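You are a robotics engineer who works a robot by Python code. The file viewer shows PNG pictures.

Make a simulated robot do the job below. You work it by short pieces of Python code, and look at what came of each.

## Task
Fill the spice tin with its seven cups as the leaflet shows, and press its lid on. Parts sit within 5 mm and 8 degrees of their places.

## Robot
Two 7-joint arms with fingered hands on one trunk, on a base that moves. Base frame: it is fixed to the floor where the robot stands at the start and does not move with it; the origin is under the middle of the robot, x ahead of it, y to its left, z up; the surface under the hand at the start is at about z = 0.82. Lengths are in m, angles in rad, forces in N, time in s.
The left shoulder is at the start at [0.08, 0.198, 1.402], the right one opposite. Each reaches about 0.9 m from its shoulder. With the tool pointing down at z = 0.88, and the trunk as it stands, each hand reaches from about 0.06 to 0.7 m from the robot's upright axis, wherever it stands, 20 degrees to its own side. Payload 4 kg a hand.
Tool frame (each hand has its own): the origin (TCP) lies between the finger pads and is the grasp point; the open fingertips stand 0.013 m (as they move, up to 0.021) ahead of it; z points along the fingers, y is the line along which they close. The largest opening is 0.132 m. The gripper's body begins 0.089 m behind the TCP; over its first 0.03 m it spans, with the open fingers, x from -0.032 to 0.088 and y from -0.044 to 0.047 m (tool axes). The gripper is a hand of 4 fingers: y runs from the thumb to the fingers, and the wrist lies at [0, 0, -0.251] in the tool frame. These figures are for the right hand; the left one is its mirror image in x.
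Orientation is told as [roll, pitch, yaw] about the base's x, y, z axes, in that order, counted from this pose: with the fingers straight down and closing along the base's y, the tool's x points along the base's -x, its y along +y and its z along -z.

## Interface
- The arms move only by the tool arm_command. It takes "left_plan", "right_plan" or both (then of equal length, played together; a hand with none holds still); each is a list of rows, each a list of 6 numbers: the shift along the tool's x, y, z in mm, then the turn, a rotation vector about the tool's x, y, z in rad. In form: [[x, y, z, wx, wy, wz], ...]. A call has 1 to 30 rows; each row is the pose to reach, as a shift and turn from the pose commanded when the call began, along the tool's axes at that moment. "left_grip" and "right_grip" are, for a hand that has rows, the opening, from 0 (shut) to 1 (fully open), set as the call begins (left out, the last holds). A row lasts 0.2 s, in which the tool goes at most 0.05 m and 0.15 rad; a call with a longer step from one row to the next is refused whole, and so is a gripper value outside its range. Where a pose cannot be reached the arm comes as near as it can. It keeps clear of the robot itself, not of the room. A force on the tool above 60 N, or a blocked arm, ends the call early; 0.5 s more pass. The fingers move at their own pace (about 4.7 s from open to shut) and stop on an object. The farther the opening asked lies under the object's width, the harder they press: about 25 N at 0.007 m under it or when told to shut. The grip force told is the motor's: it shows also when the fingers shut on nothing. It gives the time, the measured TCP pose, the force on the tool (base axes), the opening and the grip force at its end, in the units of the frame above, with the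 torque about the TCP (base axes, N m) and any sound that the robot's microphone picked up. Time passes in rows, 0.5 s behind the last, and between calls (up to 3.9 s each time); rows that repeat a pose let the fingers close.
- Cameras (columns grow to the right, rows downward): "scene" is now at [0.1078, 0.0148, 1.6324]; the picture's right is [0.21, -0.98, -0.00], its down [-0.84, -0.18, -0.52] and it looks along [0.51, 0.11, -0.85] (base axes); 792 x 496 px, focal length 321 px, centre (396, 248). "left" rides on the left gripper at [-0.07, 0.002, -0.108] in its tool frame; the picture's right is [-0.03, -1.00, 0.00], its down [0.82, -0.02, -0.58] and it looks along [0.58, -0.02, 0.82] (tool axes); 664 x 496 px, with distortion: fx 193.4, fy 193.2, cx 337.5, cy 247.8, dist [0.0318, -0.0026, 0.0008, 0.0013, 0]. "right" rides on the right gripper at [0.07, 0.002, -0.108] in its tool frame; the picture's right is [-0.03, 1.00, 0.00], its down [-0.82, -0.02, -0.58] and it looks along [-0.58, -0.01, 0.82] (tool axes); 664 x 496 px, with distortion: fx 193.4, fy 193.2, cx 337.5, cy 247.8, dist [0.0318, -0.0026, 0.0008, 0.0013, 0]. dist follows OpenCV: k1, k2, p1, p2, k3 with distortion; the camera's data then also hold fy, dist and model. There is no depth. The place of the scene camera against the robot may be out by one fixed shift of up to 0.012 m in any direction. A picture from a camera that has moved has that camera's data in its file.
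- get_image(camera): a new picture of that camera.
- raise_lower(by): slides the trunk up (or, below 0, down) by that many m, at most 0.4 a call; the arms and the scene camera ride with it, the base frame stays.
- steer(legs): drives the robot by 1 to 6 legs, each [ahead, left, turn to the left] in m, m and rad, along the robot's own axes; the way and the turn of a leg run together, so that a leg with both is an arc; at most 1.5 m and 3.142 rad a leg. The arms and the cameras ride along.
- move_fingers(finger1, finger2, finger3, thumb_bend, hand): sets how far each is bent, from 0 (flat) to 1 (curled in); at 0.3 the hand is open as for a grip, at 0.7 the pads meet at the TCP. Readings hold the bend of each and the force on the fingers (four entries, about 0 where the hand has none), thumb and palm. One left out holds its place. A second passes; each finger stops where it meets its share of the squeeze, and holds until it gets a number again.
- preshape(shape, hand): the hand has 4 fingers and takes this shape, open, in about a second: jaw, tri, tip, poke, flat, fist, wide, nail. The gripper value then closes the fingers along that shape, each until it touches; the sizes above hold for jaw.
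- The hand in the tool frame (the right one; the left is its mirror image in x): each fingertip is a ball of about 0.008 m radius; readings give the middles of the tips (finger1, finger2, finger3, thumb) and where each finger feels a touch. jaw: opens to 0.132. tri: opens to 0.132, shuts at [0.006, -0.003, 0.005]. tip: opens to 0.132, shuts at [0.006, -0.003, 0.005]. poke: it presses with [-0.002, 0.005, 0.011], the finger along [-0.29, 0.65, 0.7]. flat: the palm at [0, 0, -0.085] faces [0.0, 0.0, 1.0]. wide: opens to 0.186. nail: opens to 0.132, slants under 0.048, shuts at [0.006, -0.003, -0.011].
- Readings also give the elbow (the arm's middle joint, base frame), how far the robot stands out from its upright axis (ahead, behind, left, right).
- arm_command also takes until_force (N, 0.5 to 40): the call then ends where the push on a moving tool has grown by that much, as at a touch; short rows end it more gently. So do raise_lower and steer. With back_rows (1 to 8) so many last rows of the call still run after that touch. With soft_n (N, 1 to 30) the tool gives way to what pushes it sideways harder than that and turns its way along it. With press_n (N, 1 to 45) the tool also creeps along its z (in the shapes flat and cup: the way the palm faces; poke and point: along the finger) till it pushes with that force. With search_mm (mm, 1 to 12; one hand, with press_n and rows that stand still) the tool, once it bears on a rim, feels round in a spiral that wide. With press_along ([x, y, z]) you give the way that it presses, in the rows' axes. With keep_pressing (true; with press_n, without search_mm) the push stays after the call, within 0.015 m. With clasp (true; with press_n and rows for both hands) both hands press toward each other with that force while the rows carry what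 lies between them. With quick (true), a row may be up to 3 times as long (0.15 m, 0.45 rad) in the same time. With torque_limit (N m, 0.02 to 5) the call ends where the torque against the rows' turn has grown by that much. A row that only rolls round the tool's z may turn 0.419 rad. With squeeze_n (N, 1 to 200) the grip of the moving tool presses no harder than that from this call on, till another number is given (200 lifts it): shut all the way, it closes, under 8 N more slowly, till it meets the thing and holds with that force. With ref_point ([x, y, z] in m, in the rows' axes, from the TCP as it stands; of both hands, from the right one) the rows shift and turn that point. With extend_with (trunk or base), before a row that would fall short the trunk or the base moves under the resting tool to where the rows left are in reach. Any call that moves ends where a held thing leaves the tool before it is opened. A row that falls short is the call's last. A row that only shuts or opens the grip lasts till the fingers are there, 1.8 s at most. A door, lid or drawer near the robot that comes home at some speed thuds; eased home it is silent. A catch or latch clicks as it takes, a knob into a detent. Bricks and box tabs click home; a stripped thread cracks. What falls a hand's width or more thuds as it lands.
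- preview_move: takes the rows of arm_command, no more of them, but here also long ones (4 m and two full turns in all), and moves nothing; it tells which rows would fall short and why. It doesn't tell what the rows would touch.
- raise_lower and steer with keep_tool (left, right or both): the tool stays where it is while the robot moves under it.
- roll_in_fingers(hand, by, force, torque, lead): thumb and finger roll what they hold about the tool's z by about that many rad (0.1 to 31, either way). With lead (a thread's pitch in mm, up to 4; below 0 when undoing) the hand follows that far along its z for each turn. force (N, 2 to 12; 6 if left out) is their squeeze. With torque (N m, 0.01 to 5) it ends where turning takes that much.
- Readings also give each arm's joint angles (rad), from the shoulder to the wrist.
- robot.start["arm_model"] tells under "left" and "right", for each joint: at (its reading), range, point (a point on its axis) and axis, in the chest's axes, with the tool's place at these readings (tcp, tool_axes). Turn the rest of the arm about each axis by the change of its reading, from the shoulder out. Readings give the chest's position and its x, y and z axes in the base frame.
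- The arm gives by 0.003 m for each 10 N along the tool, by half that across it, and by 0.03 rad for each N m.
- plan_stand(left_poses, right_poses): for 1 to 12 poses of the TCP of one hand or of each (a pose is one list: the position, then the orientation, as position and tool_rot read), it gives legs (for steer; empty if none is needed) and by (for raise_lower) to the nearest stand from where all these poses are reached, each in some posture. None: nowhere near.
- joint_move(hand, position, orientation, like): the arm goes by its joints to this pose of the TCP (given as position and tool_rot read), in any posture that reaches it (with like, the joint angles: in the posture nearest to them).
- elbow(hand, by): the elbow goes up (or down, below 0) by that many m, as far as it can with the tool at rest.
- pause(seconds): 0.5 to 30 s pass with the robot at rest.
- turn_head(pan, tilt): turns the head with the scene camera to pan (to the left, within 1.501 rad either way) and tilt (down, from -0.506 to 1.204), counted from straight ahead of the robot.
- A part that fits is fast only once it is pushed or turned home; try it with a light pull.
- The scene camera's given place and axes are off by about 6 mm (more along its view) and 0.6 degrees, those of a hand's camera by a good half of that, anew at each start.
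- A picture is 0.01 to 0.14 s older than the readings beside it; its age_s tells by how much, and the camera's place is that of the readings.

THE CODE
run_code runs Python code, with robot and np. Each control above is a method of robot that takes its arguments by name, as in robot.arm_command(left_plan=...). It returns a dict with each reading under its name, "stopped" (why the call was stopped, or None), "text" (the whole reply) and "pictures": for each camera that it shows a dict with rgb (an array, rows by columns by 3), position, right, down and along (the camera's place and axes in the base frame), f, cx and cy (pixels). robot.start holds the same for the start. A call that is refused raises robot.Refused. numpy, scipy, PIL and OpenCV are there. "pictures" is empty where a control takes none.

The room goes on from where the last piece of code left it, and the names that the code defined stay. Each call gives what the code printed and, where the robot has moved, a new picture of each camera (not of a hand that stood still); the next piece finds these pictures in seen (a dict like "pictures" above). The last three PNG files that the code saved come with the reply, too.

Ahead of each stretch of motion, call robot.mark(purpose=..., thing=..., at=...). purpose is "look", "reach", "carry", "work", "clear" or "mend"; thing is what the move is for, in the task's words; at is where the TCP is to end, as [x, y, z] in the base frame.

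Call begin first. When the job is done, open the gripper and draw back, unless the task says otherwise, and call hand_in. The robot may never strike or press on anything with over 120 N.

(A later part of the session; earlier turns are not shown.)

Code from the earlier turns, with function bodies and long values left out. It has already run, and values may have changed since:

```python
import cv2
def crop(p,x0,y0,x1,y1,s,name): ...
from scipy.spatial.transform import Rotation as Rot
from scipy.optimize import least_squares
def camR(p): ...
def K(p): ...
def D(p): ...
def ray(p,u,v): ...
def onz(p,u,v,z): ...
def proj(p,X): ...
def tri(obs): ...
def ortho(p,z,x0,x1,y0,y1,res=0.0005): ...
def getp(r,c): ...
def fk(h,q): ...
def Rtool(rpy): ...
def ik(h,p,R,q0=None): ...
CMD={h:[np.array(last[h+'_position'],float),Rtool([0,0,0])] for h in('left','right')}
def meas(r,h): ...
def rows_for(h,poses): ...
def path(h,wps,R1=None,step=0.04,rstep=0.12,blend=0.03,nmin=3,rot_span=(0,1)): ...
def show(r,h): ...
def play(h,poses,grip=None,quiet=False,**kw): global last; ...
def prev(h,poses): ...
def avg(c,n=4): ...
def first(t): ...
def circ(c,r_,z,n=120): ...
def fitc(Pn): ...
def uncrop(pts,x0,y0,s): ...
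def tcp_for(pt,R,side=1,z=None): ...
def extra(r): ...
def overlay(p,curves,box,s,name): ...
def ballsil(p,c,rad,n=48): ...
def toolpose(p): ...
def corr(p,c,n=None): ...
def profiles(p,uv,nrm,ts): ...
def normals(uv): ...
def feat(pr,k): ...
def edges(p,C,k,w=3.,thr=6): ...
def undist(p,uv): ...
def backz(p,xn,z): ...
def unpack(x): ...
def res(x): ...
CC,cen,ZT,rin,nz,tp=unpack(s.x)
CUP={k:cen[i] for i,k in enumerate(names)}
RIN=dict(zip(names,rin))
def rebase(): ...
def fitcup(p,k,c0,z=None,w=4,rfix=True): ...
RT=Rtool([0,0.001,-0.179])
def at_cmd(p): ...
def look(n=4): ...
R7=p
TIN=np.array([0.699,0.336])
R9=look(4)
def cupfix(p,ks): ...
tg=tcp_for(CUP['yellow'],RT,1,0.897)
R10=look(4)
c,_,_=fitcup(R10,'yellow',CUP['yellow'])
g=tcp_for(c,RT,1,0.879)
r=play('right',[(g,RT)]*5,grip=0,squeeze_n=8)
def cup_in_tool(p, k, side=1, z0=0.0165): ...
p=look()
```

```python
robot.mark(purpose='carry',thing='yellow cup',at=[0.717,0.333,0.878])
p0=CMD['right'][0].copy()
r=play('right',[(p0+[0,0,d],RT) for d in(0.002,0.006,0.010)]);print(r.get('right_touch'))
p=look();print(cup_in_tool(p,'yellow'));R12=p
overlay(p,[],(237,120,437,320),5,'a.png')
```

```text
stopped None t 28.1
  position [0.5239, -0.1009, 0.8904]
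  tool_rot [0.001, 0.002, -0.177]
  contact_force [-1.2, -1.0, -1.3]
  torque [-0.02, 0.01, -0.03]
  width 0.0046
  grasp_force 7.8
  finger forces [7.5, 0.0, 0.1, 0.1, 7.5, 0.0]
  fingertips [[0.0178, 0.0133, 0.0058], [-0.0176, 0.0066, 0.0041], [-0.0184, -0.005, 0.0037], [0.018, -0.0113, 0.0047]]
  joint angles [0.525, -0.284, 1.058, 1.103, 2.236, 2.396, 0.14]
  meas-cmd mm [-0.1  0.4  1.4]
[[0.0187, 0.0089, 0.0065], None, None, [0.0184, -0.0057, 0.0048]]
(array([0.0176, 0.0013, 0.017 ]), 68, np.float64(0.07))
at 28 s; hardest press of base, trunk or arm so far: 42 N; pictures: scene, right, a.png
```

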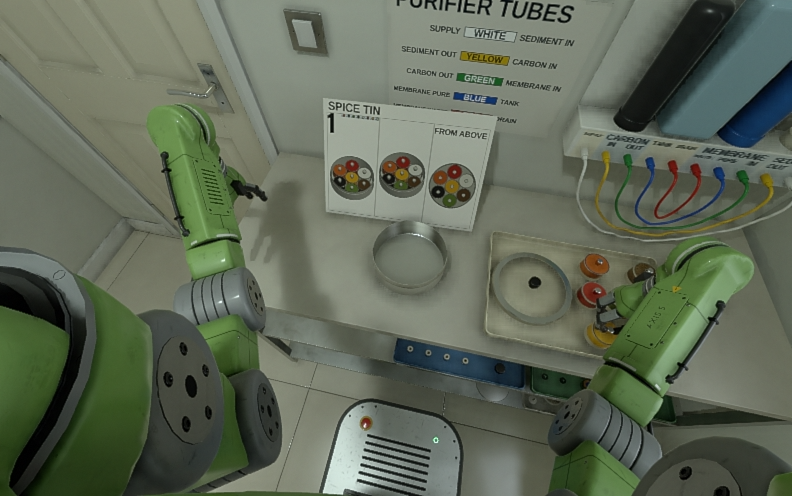

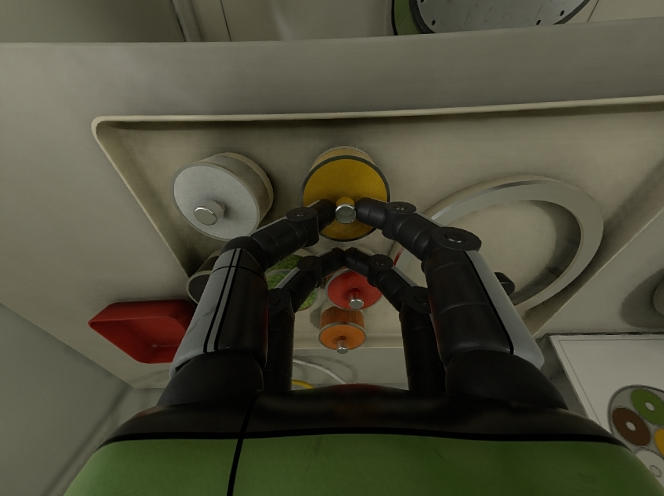

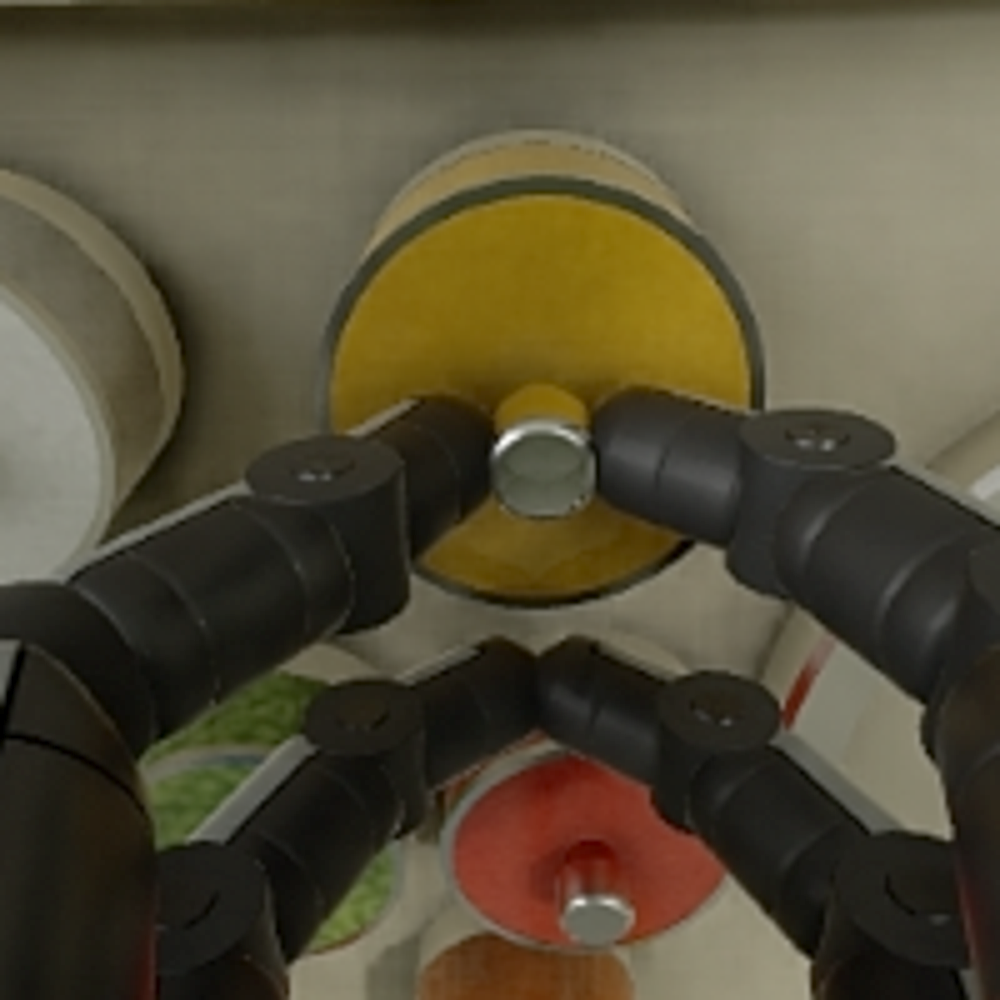

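```python
def path(h,wps,R1=None,step=0.04,rstep=0.12,blend=0.03,nmin=3,rot_span=(0,1),ramp=3.):
    p0,Ra=CMD[h];R1=Ra if R1 is None else R1
    W=[p0]+[np.array(w,float) for w in wps];pts=[W[0]]
    bl=blend if np.ndim(blend) else [(blend,blend)]*len(W)
    for i in range(1,len(W)-1):
        a,b,c=W[i-1],W[i],W[i+1];la,lc=np.linalg.norm(a-b),np.linalg.norm(c-b)
        s=b+(a-b)/la*min(bl[i-1][0],la*(1 if i==1 else .5));e=b+(c-b)/lc*min(bl[i-1][1],lc*(1 if i==len(W)-2 else .5))
        for t in np.linspace(0,1,20): pts.append((1-t)**2*s+2*t*(1-t)*b+t*t*e)
    pts.append(W[-1]);pts=np.array(pts);sl=np.r_[0,np.cumsum(np.linalg.norm(np.diff(pts,axis=0),axis=1))]
    rv=Rot.from_matrix(R1@Ra.T).as_rotvec()
    for n in range(nmin,31):
        k=np.arange(n)+.5;v=np.minimum(1,np.minimum(k,n-k)/min(ramp,n/2));f=np.cumsum(v)/v.sum()
        g=np.clip((f-rot_span[0])/(rot_span[1]-rot_span[0]),0,1)
        if np.diff(np.r_[0,f]).max()*sl[-1]<=step and np.diff(np.r_[0,g]).max()*np.linalg.norm(rv)<=rstep: break
    return [(np.array([np.interp(a*sl[-1],sl,pts[:,j]) for j in range(3)]),Rot.from_rotvec(rv*b).as_matrix()@Ra) for a,b in zip(f,g)]
RT=Rtool([0,0.0018,-0.177]);CMD['right'][1]=RT
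p0=CMD['right'][0];tg=tcp_for(TIN,RT,1,0.935)
ps=path('right',[[p0[0],p0[1],0.965],[tg[0],tg[1],0.965],tg],step=0.032,blend=[(0.04,0.07),(0.04,0.025)],ramp=5)
t=prev('right',ps);print(len(ps),t)
assert t.startswith('every')
r=play('right',ps);extra(r);print(r.get('right_touch'))
R13=look(6);S13=avg('scene');print(R13['read']-R13['tcp'],cup_in_tool(R13,'yellow'))
overlay(R13,[circ(TIN,.0945,.882,90),circ(TIN,.093,.823,90)],(170,10,510,310),4,'a.png')
```

```text
23 every row is in reach
right fingertips at the last pose, as now bent (base frame): [[0.702, 0.349, 0.929], [0.736, 0.336, 0.931], [0.734, 0.325, 0.931], [0.698, 0.326, 0.93]]
stopped None t 33.7
  position [0.7176, 0.3333, 0.9349]
  tool_rot [0.001, 0.002, -0.177]
  contact_force [-0.7, -0.2, -0.1]
  torque [0.03, -0.02, -0.01]
  width 0.0045
  grasp_force 7.5
  finger forces [7.5, 0.0, 0.1, 0.0, 7.5, 0.1]
  fingertips [[0.0178, 0.0133, 0.0058], [-0.0176, 0.0066, 0.0041], [-0.0184, -0.005, 0.0037], [0.018, -0.0113, 0.0047]]
  joint angles [-0.518, 0.436, 0.496, 0.979, 2.189, 2.459, 1.136]
  meas-cmd mm [ 0.9  0.5 -0.1]
['clock: 33.7', "right joints allow a turn about the tool's z of: [1.92, -4.363]", 'trunk travel left (down, up): [-0.75, 0.09]', 'robot x, y, heading: [0.1749, 0.3667, -0.177]', 'stands out: [0.597, 0.275, 0.547, 0.288]', 'chest position: [0.1788, 0.3668, 1.3439]', 'chest axes: [[0.9842, -0.1769, -0.0026], [0.1769, 0.9842, -0.0015], [0.0028, 0.001, 1.0]]', 'head pan, tilt: [0.208, 1.023]', 'hardest press of base, trunk or arm so far: 42 N', 'stops so far: 1']
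[[0.0192, 0.0075, 0.0065], None, None, [0.0181, -0.0054, 0.0048]]
[0.0026 0.0001 0.0007] (array([0.0176, 0.0013, 0.0168]), 69, np.float64(0.07))
at 34 s; hardest press of base, trunk or arm so far: 42 N; pictures: scene, right, a.png
```

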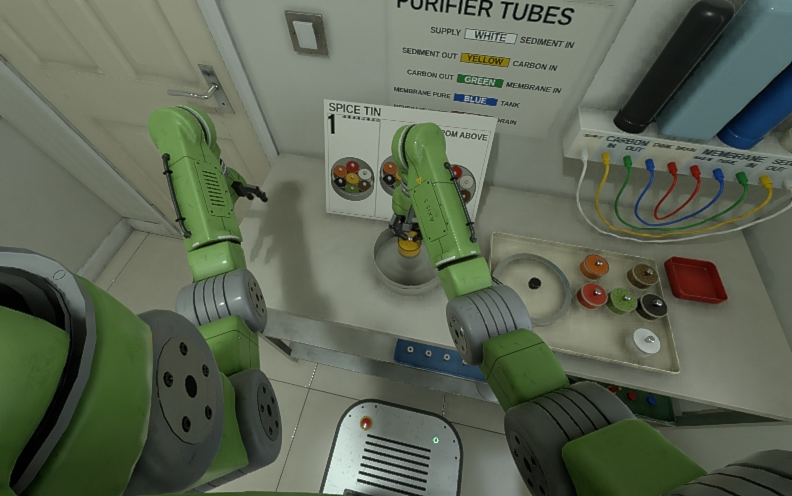

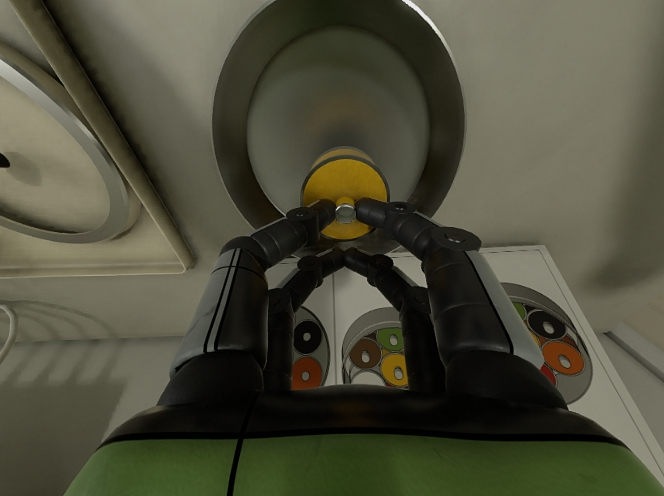

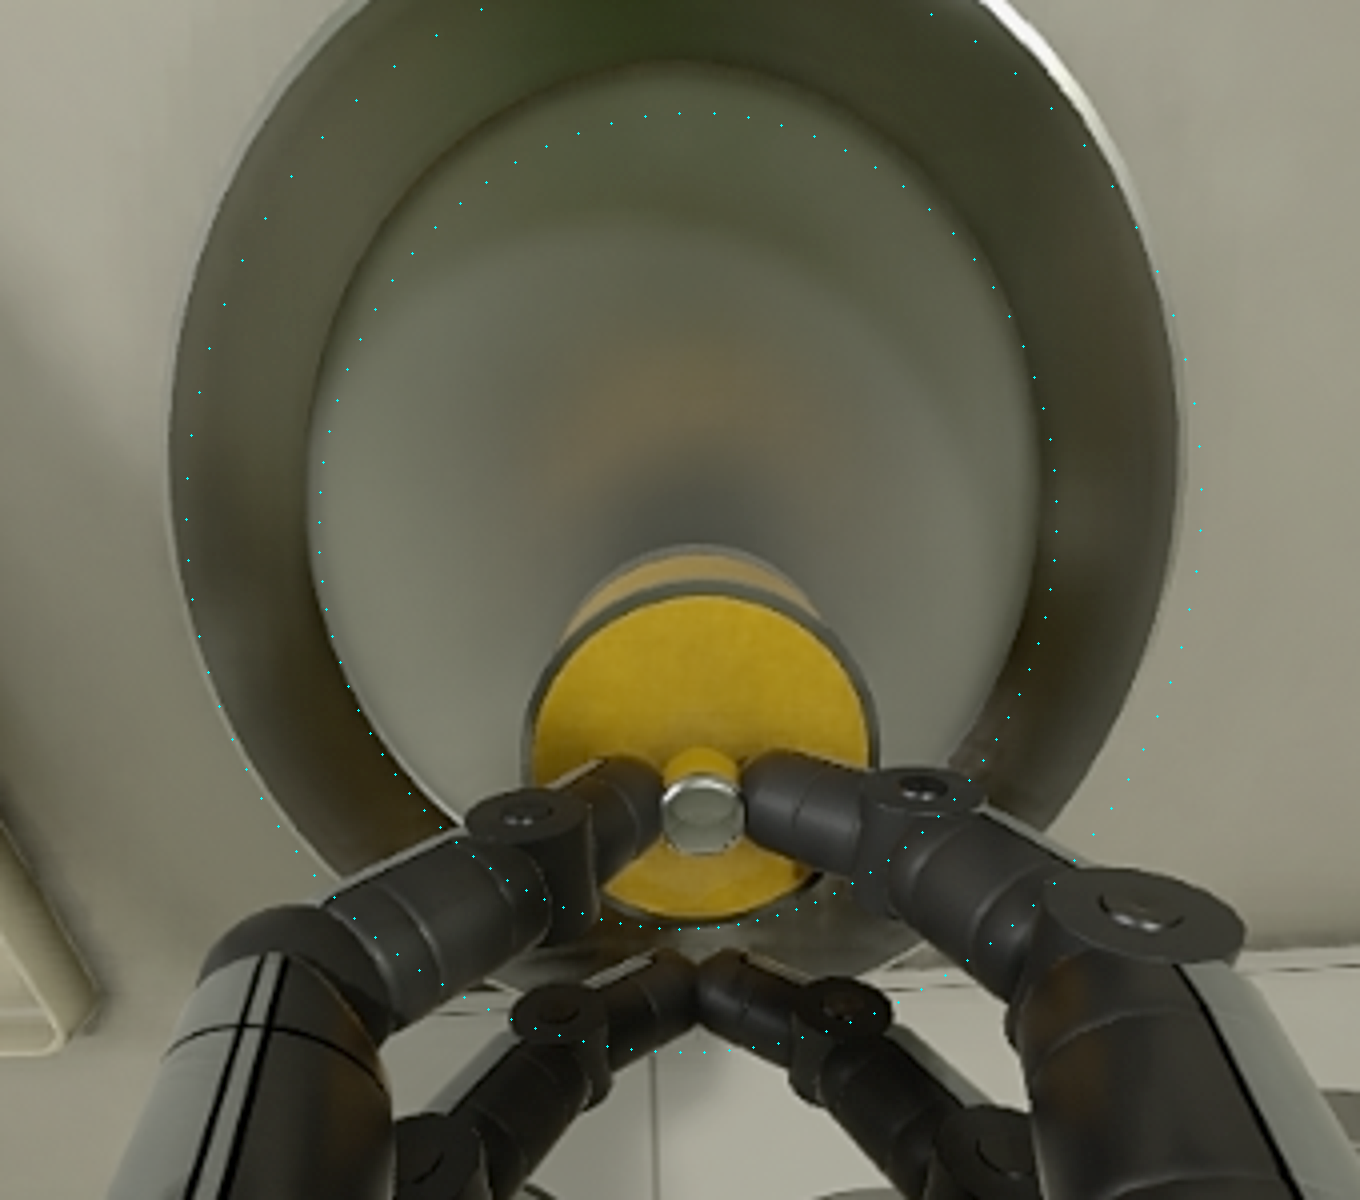

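```python
def fingermask(uv):
    # rough region hidden by the hand and the held cup
    poly=np.array([(215,496),(215,240),(245,226),(283,205),(297,180),(315,147),(345,141),(378,155),(395,196),(420,200),(448,222),(485,232),(520,300),(560,496)],np.float32)
    return np.array([cv2.pointPolygonTest(poly,(float(u),float(v)),False)<0 for u,v in uv])
def tin_edges(p,c,Rr,z,kind,w,mask=fingermask,thr=2.5):
    e,ok=edges(p,circ(c,Rr,z,181)[:-1],kind,w,thr)
    if mask: ok&=mask(e)
    return undist(p,e[ok])
def fit_ring(p,c,Rr,z,kind,w0=4,mask=fingermask):
    c=np.r_[c[:2],Rr]
    for it in range(3):
        xn=tin_edges(p,c,c[2],z,kind,w0 if it==0 else 1.5,mask);X,_=backz(p,xn,z)
        s=least_squares(lambda x:np.linalg.norm(X[:,:2]-x[:2],axis=1)-x[2],c,loss='cauchy',f_scale=.0003);c=s.x
    good=np.abs(s.fun)<.0007
    return c,int(good.sum()),round(s.fun[good].std()*1000,2),xn[good]
c0=fitc([onz(R13,*q,0.882) for q in uncrop([(360,0),(170,460),(330,895),(980,0),(1178,440),(1050,825)],170,10,4)])[0];print(c0)
for z in(0.878,0.882,0.886): 
    c1=fitc([onz(R13,*q,z) for q in uncrop([(360,0),(170,460),(330,895),(980,0),(1178,440),(1050,825)],170,10,4)])[0]
    print('rim',z,fit_ring(R13,c1,c1[2],z,'dark')[:3])
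f=fit_ring(R13,c0,.092,0.823,'light');print('floor',f[:3])
a,b=onz(R13,400,251.5,0.821),onz(R13,544,245.5,0.821);print('leaflet',a,b,np.degrees(np.arctan2(*(b-a)[:2])))
overlay(R13,[circ(c0,c0[2],.882,90),circ(f[0],f[0][2],.823,90)],(170,0,510,300),4,'a.png')
overlay(R13,[],(270,270,620,420),4,'b.png')
overlay(R9,[],(545,330,664,470),8,'c.png')
```

```text
[0.6915 0.3327 0.0924]
rim 0.878 (array([0.6906, 0.3341, 0.0932]), 91, np.float64(0.11))
rim 0.882 (array([0.6896, 0.3344, 0.0909]), 91, np.float64(0.1))
rim 0.886 (array([0.6886, 0.3346, 0.0886]), 91, np.float64(0.1))
floor (array([0.6914, 0.3339, 0.0902]), 112, np.float64(0.24))
leaflet [0.8237 0.3957 0.821 ] [0.8502 0.5793 0.821 ] 8.228071838936994
at 34 s; hardest press of base, trunk or arm so far: 42 N; pictures: a.png, b.png, c.png
```

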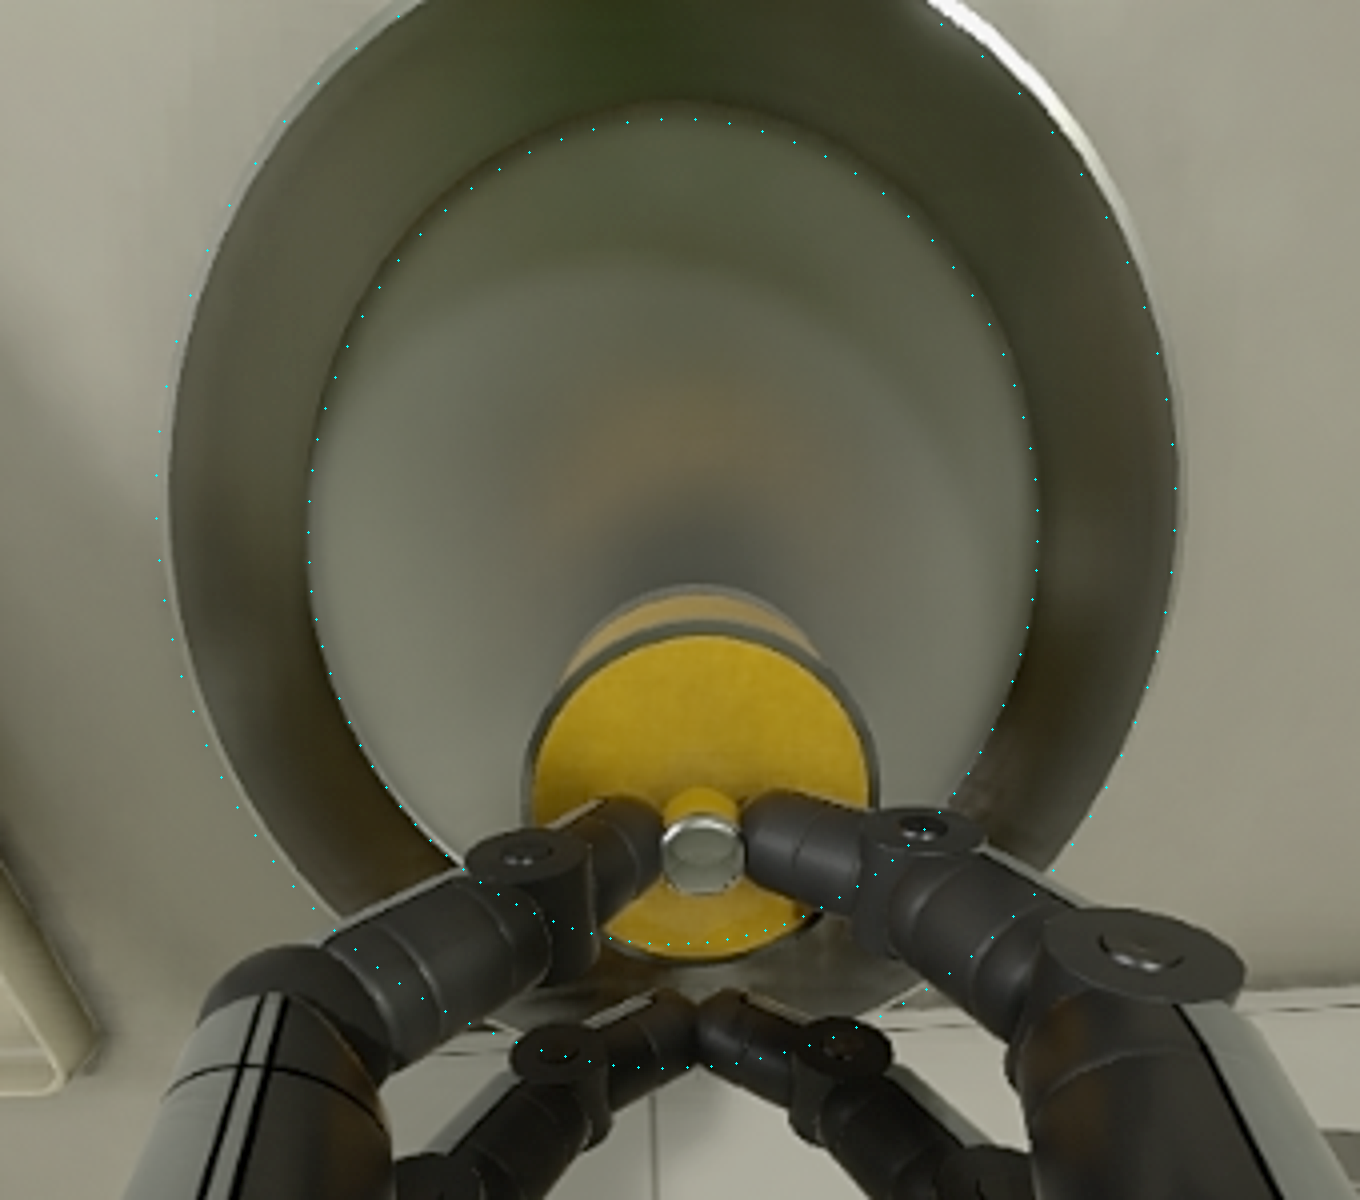

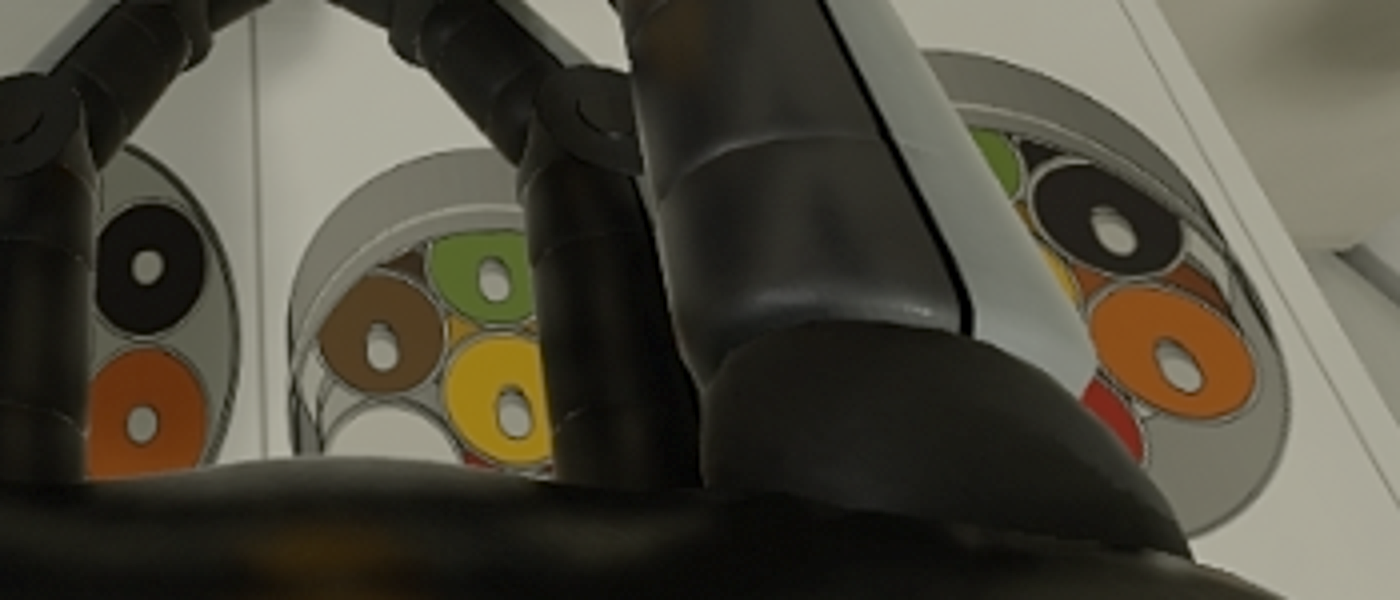

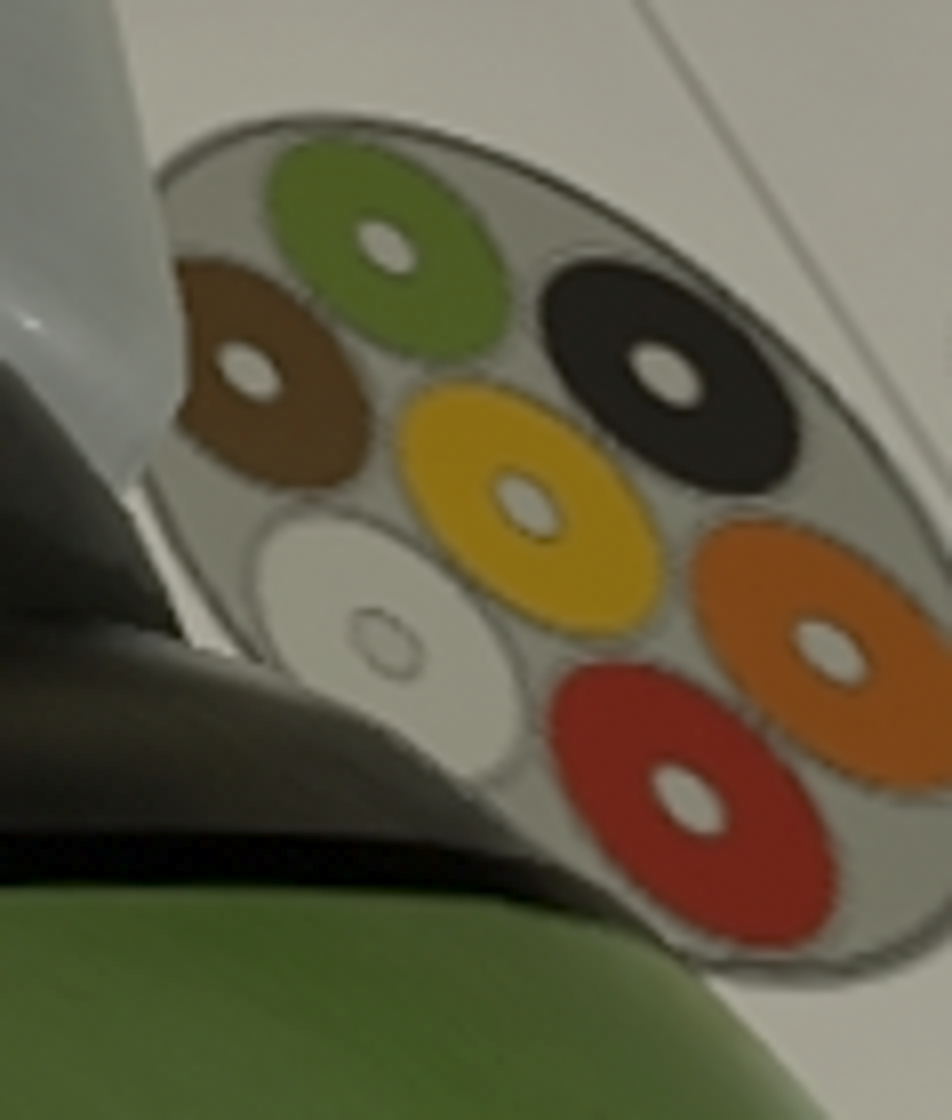

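```python
f=fit_ring(R13,[0.6896,0.3344],.0915,0.823,'light',2.5);print('floor',f[:3])
TIN=np.array([0.6897,0.3343]);RTIN=0.0912;ZR=0.8815
def tcp_hold(xy,off,R,z):
    o=R@off;return np.array([xy[0]-o[0],xy[1]-o[1],z])
off=cup_in_tool(R13,'yellow')[0]
tg=tcp_hold(TIN,off,RT,0.884)
r=play('right',path('right',[tg],step=0.016));print(r.get('right_touch'))
R14=look(6);print(R14['read']-R14['tcp']);off=cup_in_tool(R14,'yellow')[0];print(off,'cup at',R14['tcp']+R14['R']@off)
for z in(0.878,0.882,0.886): print('rim',z,fit_ring(R14,TIN,RTIN-(z-ZR)*.85,z,'dark',6)[:3])
for z in(0.819,0.823,0.827): 
    print('floor',z,fit_ring(R14,TIN,RTIN-(z-.823)*.55,z,'light',3)[:3],fit_ring(R13,TIN,RTIN-(z-.823)*.42,z,'light',3)[:3])
overlay(R14,[circ(TIN,RTIN,ZR,180),circ(TIN,RTIN,.823,180)],(120,0,560,330),3,'a.png')
```

```text
floor (array([0.6904, 0.3341, 0.0903]), 94, np.float64(0.38))
stopped None t 35.2
  position [0.708, 0.3301, 0.8854]
  tool_rot [0.001, 0.002, -0.177]
  contact_force [-0.1, -0.3, -0.5]
  torque [-0.02, 0.01, 0.02]
  width 0.0045
  grasp_force 8.1
  finger forces [7.4, 0.0, 0.0, 0.1, 7.5, 0.1]
  fingertips [[0.0178, 0.0133, 0.0058], [-0.0176, 0.0066, 0.0041], [-0.0184, -0.005, 0.0037], [0.018, -0.0113, 0.0047]]
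  joint angles [-0.52, 0.414, 0.382, 1.023, 2.309, 2.288, 1.257]
  meas-cmd mm [1.2 0.2 1.4]
[[0.019, 0.0083, 0.0059], None, None, [0.0171, -0.006, 0.0055]]
[0.0017 0.0008 0.0018]
[0.0176 0.0013 0.0169] cup at [0.6897 0.3343 0.8672]
rim 0.878 (array([0.6915, 0.3345, 0.0941]), 72, np.float64(0.08))
rim 0.882 (array([0.6897, 0.3347, 0.0907]), 72, np.float64(0.08))
rim 0.886 (array([0.6878, 0.3349, 0.0873]), 72, np.float64(0.07))
floor 0.819 (array([0.6919, 0.3344, 0.0924]), 89, np.float64(0.32)) (array([0.6912, 0.3339, 0.092 ]), 86, np.float64(0.34))
floor 0.823 (array([0.6909, 0.3345, 0.0902]), 79, np.float64(0.3)) (array([0.6912, 0.334 , 0.0902]), 94, np.float64(0.24))
floor 0.827 (array([0.69  , 0.3345, 0.088 ]), 104, np.float64(0.28)) (array([0.6906, 0.3341, 0.0885]), 112, np.float64(0.24))
at 35 s; hardest press of base, trunk or arm so far: 42 N; pictures: scene, right, a.png
```

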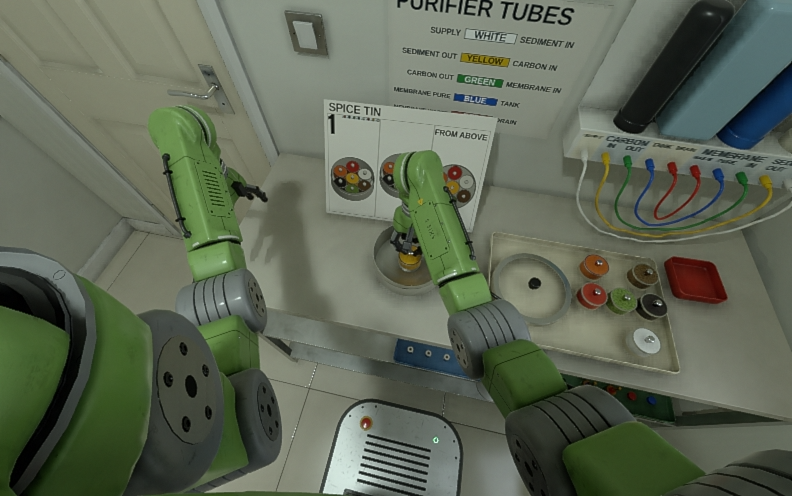

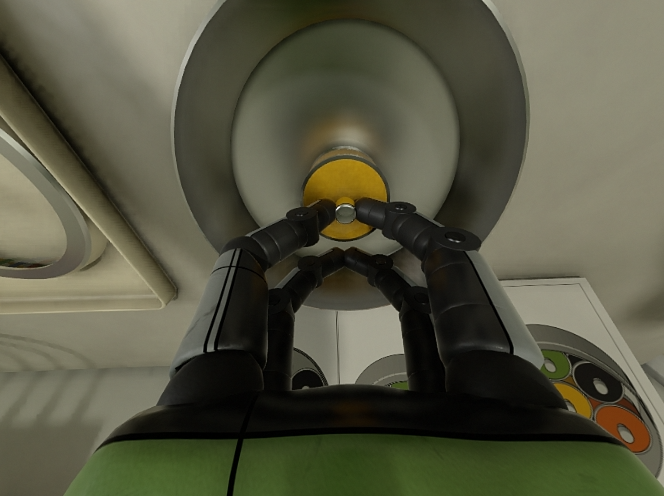

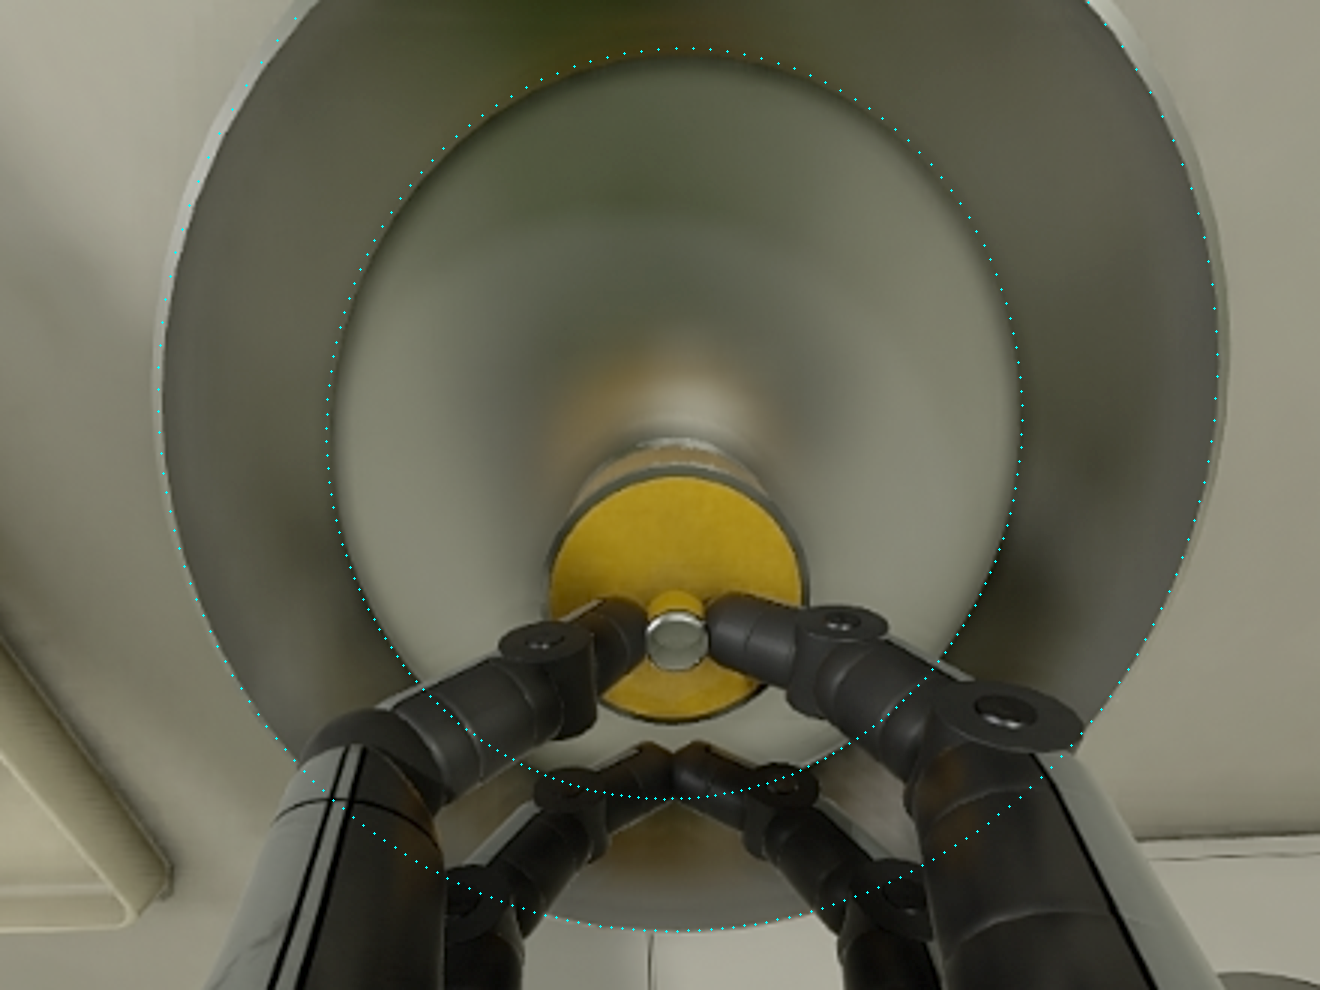

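```python
TIN=np.array([0.6901,0.3346]);RTIN=0.0913;ZR=0.8813
tg=tcp_hold(TIN,off,RT,0.884)
r=play('right',[(tg-[0,0,d],RT) for d in(0.002,0.004,0.0055,0.007,0.008)],until_force=2.5);print(r.get('right_touch'))
def locate_by_tin(p,w=8,mask=fingermask):
    # where the tool really is, from the tin's rim (known size and place)
    x=np.r_[TIN,ZR]
    for it in range(4):
        xn=tin_edges(p,x,RTIN,x[2],'dark',w if it==0 else 1.5,mask)
        s=least_squares(lambda x:np.linalg.norm(backz(p,xn,x[2])[0][:,:2]-x[:2],axis=1)-RTIN,x,loss='cauchy',f_scale=.0003);x=s.x
    good=np.abs(s.fun)<.0005
    return x,int(good.sum()),round(s.fun[good].std()*1000,2)
p=look();R15=p;print(p['tcp'],p['read']-p['tcp'],cup_in_tool(p,'yellow'),locate_by_tin(p))
```

```text
stopped stopped in row 5 (right hand): the force on the tool changed by as much as was asked; the commanded pose now lies on the row's line, as far along as the tool got t 36.9
  position [0.7081, 0.3319, 0.879]
  tool_rot [0.001, 0.004, -0.177]
  contact_force [-0.1, 0.3, 0.4]
  torque [0.03, 0.02, -0.03]
  width 0.0045
  grasp_force 7.9
  finger forces [8.0, 0.0, 0.0, 0.1, 7.6, 0.0]
  fingertips [[0.0177, 0.0128, 0.0051], [-0.0176, 0.0066, 0.0041], [-0.0184, -0.005, 0.0037], [0.018, -0.0113, 0.0047]]
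  joint angles [-0.52, 0.417, 0.365, 1.019, 2.325, 2.265, 1.274]
  meas-cmd mm [0.9 1.7 3. ]
[[0.0196, 0.0079, 0.0057], None, None, [0.018, -0.0063, 0.0047]]
[0.7072 0.3302 0.876 ] [0.0013 0.0003 0.0035] (array([0.0176, 0.0014, 0.0167]), 69, np.float64(0.09)) (array([0.6906, 0.3343, 0.879 ]), 73, np.float64(0.08))
at 37 s; hardest press of base, trunk or arm so far: 42 N; pictures: scene, right
```

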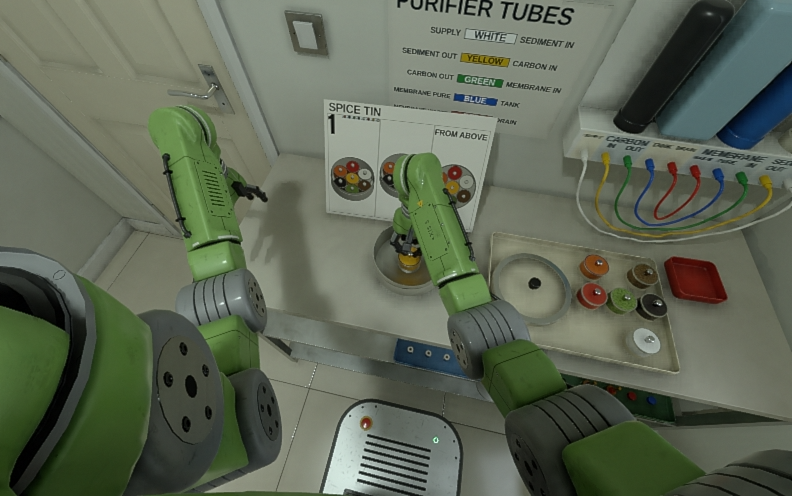

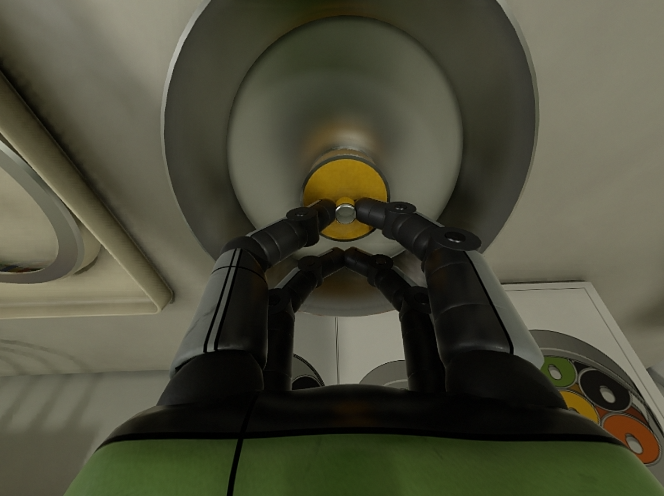

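```python
CMD['right'][0]=np.array([0.7072,0.3302,0.8782])
p=R10;o=p['R'].T@(p['position']-p['tcp'])
for uv in [(414.2,207.6),(471,241),(283,215)]:
    d=p['R'].T@ray(p,*uv);print('joint',o+d*(0.027-o[0])/d[0])
def L3f(a): return [float(x) for x in a]
OPEN=0.17
p0=CMD['right'][0].copy()
robot.mark(purpose='clear',thing='yellow cup',at=L3f(p0+[0,0,0.04]))
r=play('right',[(p0,RT)]*2,grip=OPEN,quiet=True);print(r['stopped'],r['right_width'],r['right_finger forces'],r['right_fingertips'])
p=look();print(locate_by_tin(p),p['tcp']+p['R']@cup_in_tool(p,'yellow')[0])
assert max(r['right_finger forces'])<0.5 and r['right_width']>0.019
tg=tcp_for(CUP['red']+[-0.0007,0.0003],RT,-1,0.897)
ps=path('right',[[p0[0],p0[1],0.93],[tg[0],tg[1],0.93],tg],step=0.04,blend=[(0.03,0.06),(0.06,0.03)],ramp=4)
t=prev('right',ps);assert t.startswith('every'),t
robot.mark(purpose='reach',thing='red cup',at=L3f([tg[0],tg[1],0.879]))
r=play('right',ps);extra(r)
p=look();R16=p;print(p['read']-p['tcp']);cupfix(p,['red','green','white','orange']);print(cup_in_tool(p,'red',-1,0.0355))
overlay(p,[circ(CUP['red'],.029,ZT,60)],(237,140,437,340),5,'a.png')
```

```text
joint [ 0.027   0.0353 -0.0129]
joint [ 0.027   0.0458 -0.0438]
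joint [ 0.027  -0.0295 -0.0181]
None 0.0236 [0.1, 0.0, 0.1, 0.0, 0.0, 0.1] [[0.0184, 0.021, 0.0052], [-0.0178, 0.0179, 0.0046], [-0.0176, -0.0188, 0.0045], [0.0182, -0.0199, 0.0046]]
(array([0.6906, 0.3344, 0.8814]), 69, np.float64(0.08)) [0.69   0.3347 0.8617]
stopped None t 42.7
  position [0.586, -0.1012, 0.8964]
  tool_rot [0.001, 0.002, -0.177]
  contact_force [0.0, -0.2, 0.0]
  torque [-0.02, -0.02, -0.02]
  width 0.0236
  grasp_force 0.1
  finger forces [0.0, 0.0, 0.0, 0.1, 0.0, 0.0]
  fingertips [[0.0178, 0.0188, 0.0048], [-0.0183, 0.0183, 0.0053], [-0.0176, -0.0188, 0.0045], [0.0182, -0.0199, 0.0046]]
  joint angles [0.435, 0.009, 0.782, 1.112, 2.197, 2.447, 0.19]
  meas-cmd mm [ 0.9  0.4 -0.6]
['clock: 42.7', "right joints allow a turn about the tool's z of: [2.967, -3.491]", 'trunk travel left (down, up): [-0.753, 0.087]', 'robot x, y, heading: [0.1749, 0.3667, -0.177]', 'stands out: [0.552, 0.275, 0.546, 0.446]', 'chest position: [0.1772, 0.3654, 1.3442]', 'chest axes: [[0.9842, -0.1769, -0.0022], [0.1769, 0.9842, -0.0002], [0.0022, -0.0002, 1.0]]', 'head pan, tilt: [0.208, 1.023]', 'hardest press of base, trunk or arm so far: 42 N', 'stops so far: 1']
[ 0.0008 -0.0001  0.0004]
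   red [-0.2  0.6] 0.32 58 0.14
   green [-0.2 -0. ] 0.44 39 0.19
   white [-0.3  0.8] 1.11 65 0.23
   orange [0.1 0.8] 0.44 83 0.17
(array([-0.0173,  0.0004,  0.0336]), 54, np.float64(0.12))
at 43 s; hardest press of base, trunk or arm so far: 42 N; pictures: scene, right, a.png
```

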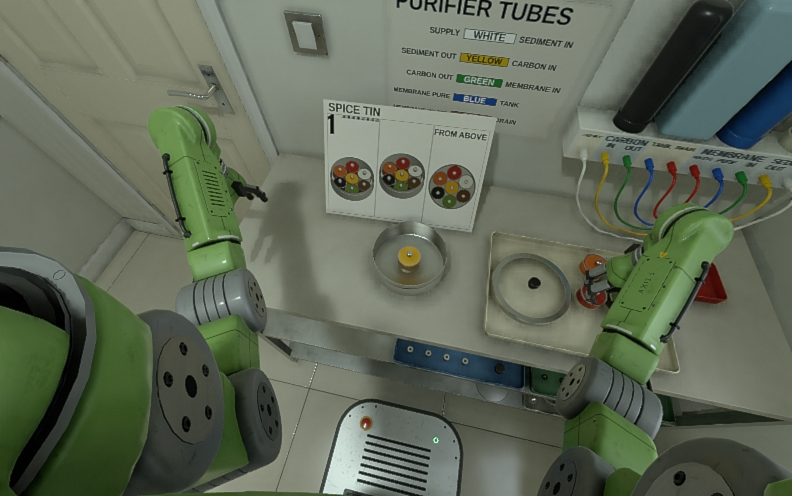

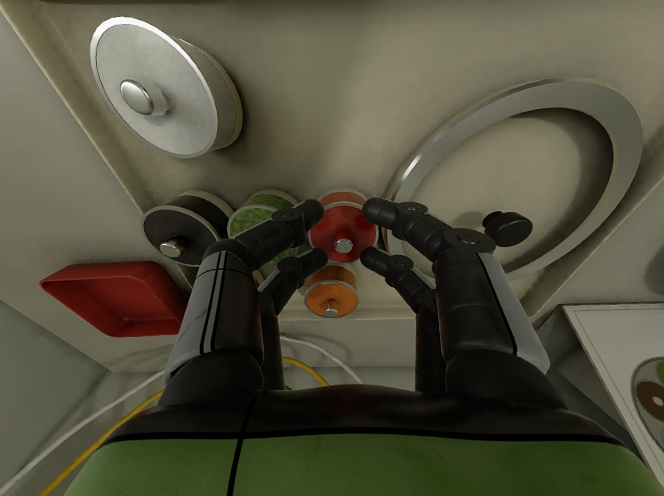

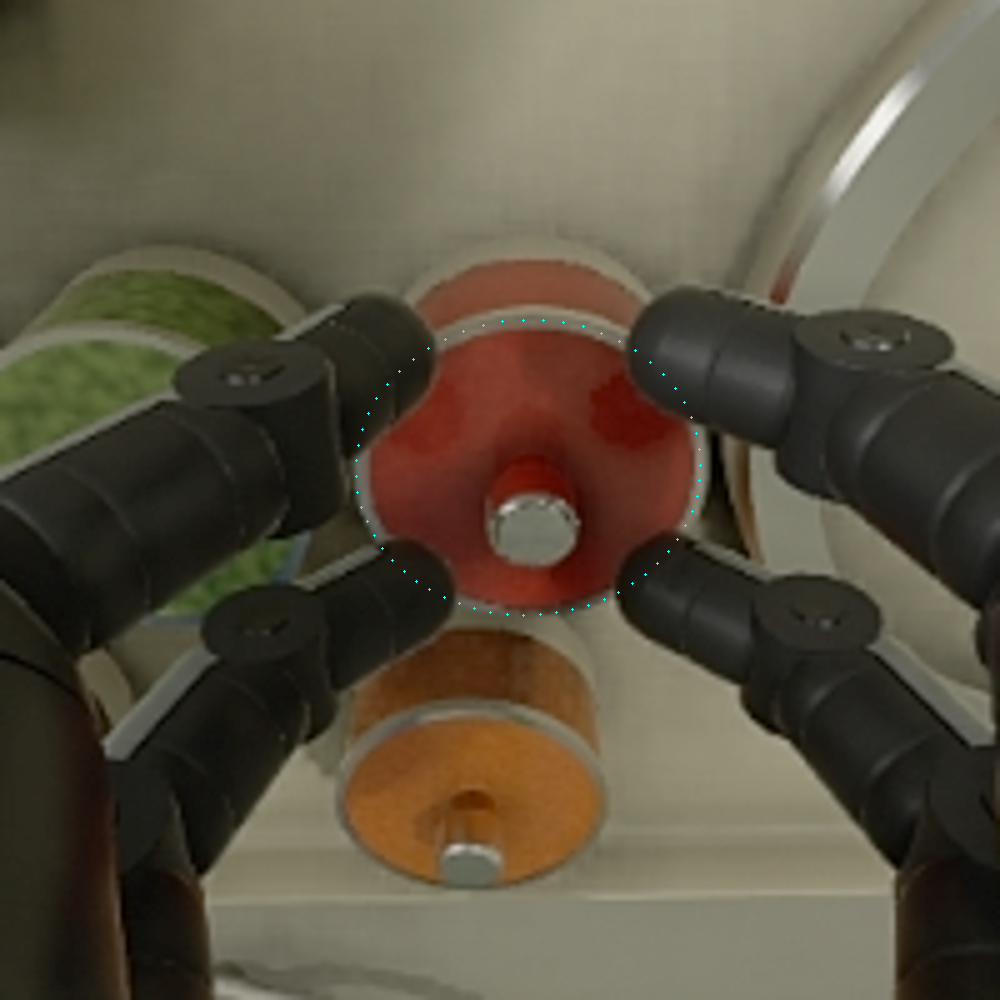

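```python
for k in RIN: RIN[k]=0.0273
AIM={1:np.array([0.0175,0,0]),-1:np.array([-0.0186,0,0])}
def pinch(k,side,R,c,z=0.879):
    g=tcp_hold(c,AIM[side],R,z)
    r=play('right',path('right',[g],step=0.01),quiet=True);print(r['stopped'],r['right_finger forces'],r.get('right_touch'))
    assert max(r['right_finger forces'])<0.5 and not r['stopped']
    p=look(2);print('before closing',cup_in_tool(p,k,side))
    r=play('right',[(g,R)]*4,grip=0,squeeze_n=8,quiet=True)
    print(r['stopped'],r['right_width'],r['right_finger forces'],r.get('right_touch'),r['right_fingertips'])
    p=look();o=cup_in_tool(p,k,side);print('held',o)
    X=p['tcp']+p['R']@o[0]
    overlay(p,[circ(X,RIN[k],X[2],40),circ(X,.007,X[2]+.0155,20),circ(X,.029,X[2]-.0385,40)],(247,130,437,310),5,'a.png')
    return r,p,o[0]
c,_,_=fitcup(R16,'red',CUP['red']);print(c)
r,R17,off=pinch('red',-1,RT,c)
```

```text
[ 0.6033 -0.1045  0.0273]
None [0.0, 0.0, 0.0, 0.1, 0.0, 0.0] None
before closing (array([-0.0186, -0.0003,  0.017 ]), 65, np.float64(0.12))
None 0.0003 [0.0, 2.4, 2.6, 0.1, 0.0, 0.0] [None, [-0.0175, 0.0061, 0.0052], [-0.0171, -0.0064, 0.0051], None] [[0.0176, 0.0078, 0.0042], [-0.0182, 0.0126, 0.0045], [-0.0181, -0.0144, 0.0053], [0.0182, -0.0043, 0.0055]]
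held (array([-0.0187, -0.0002,  0.017 ]), 26, np.float64(0.14))
at 46 s; hardest press of base, trunk or arm so far: 42 N; pictures: scene, right, a.png
```

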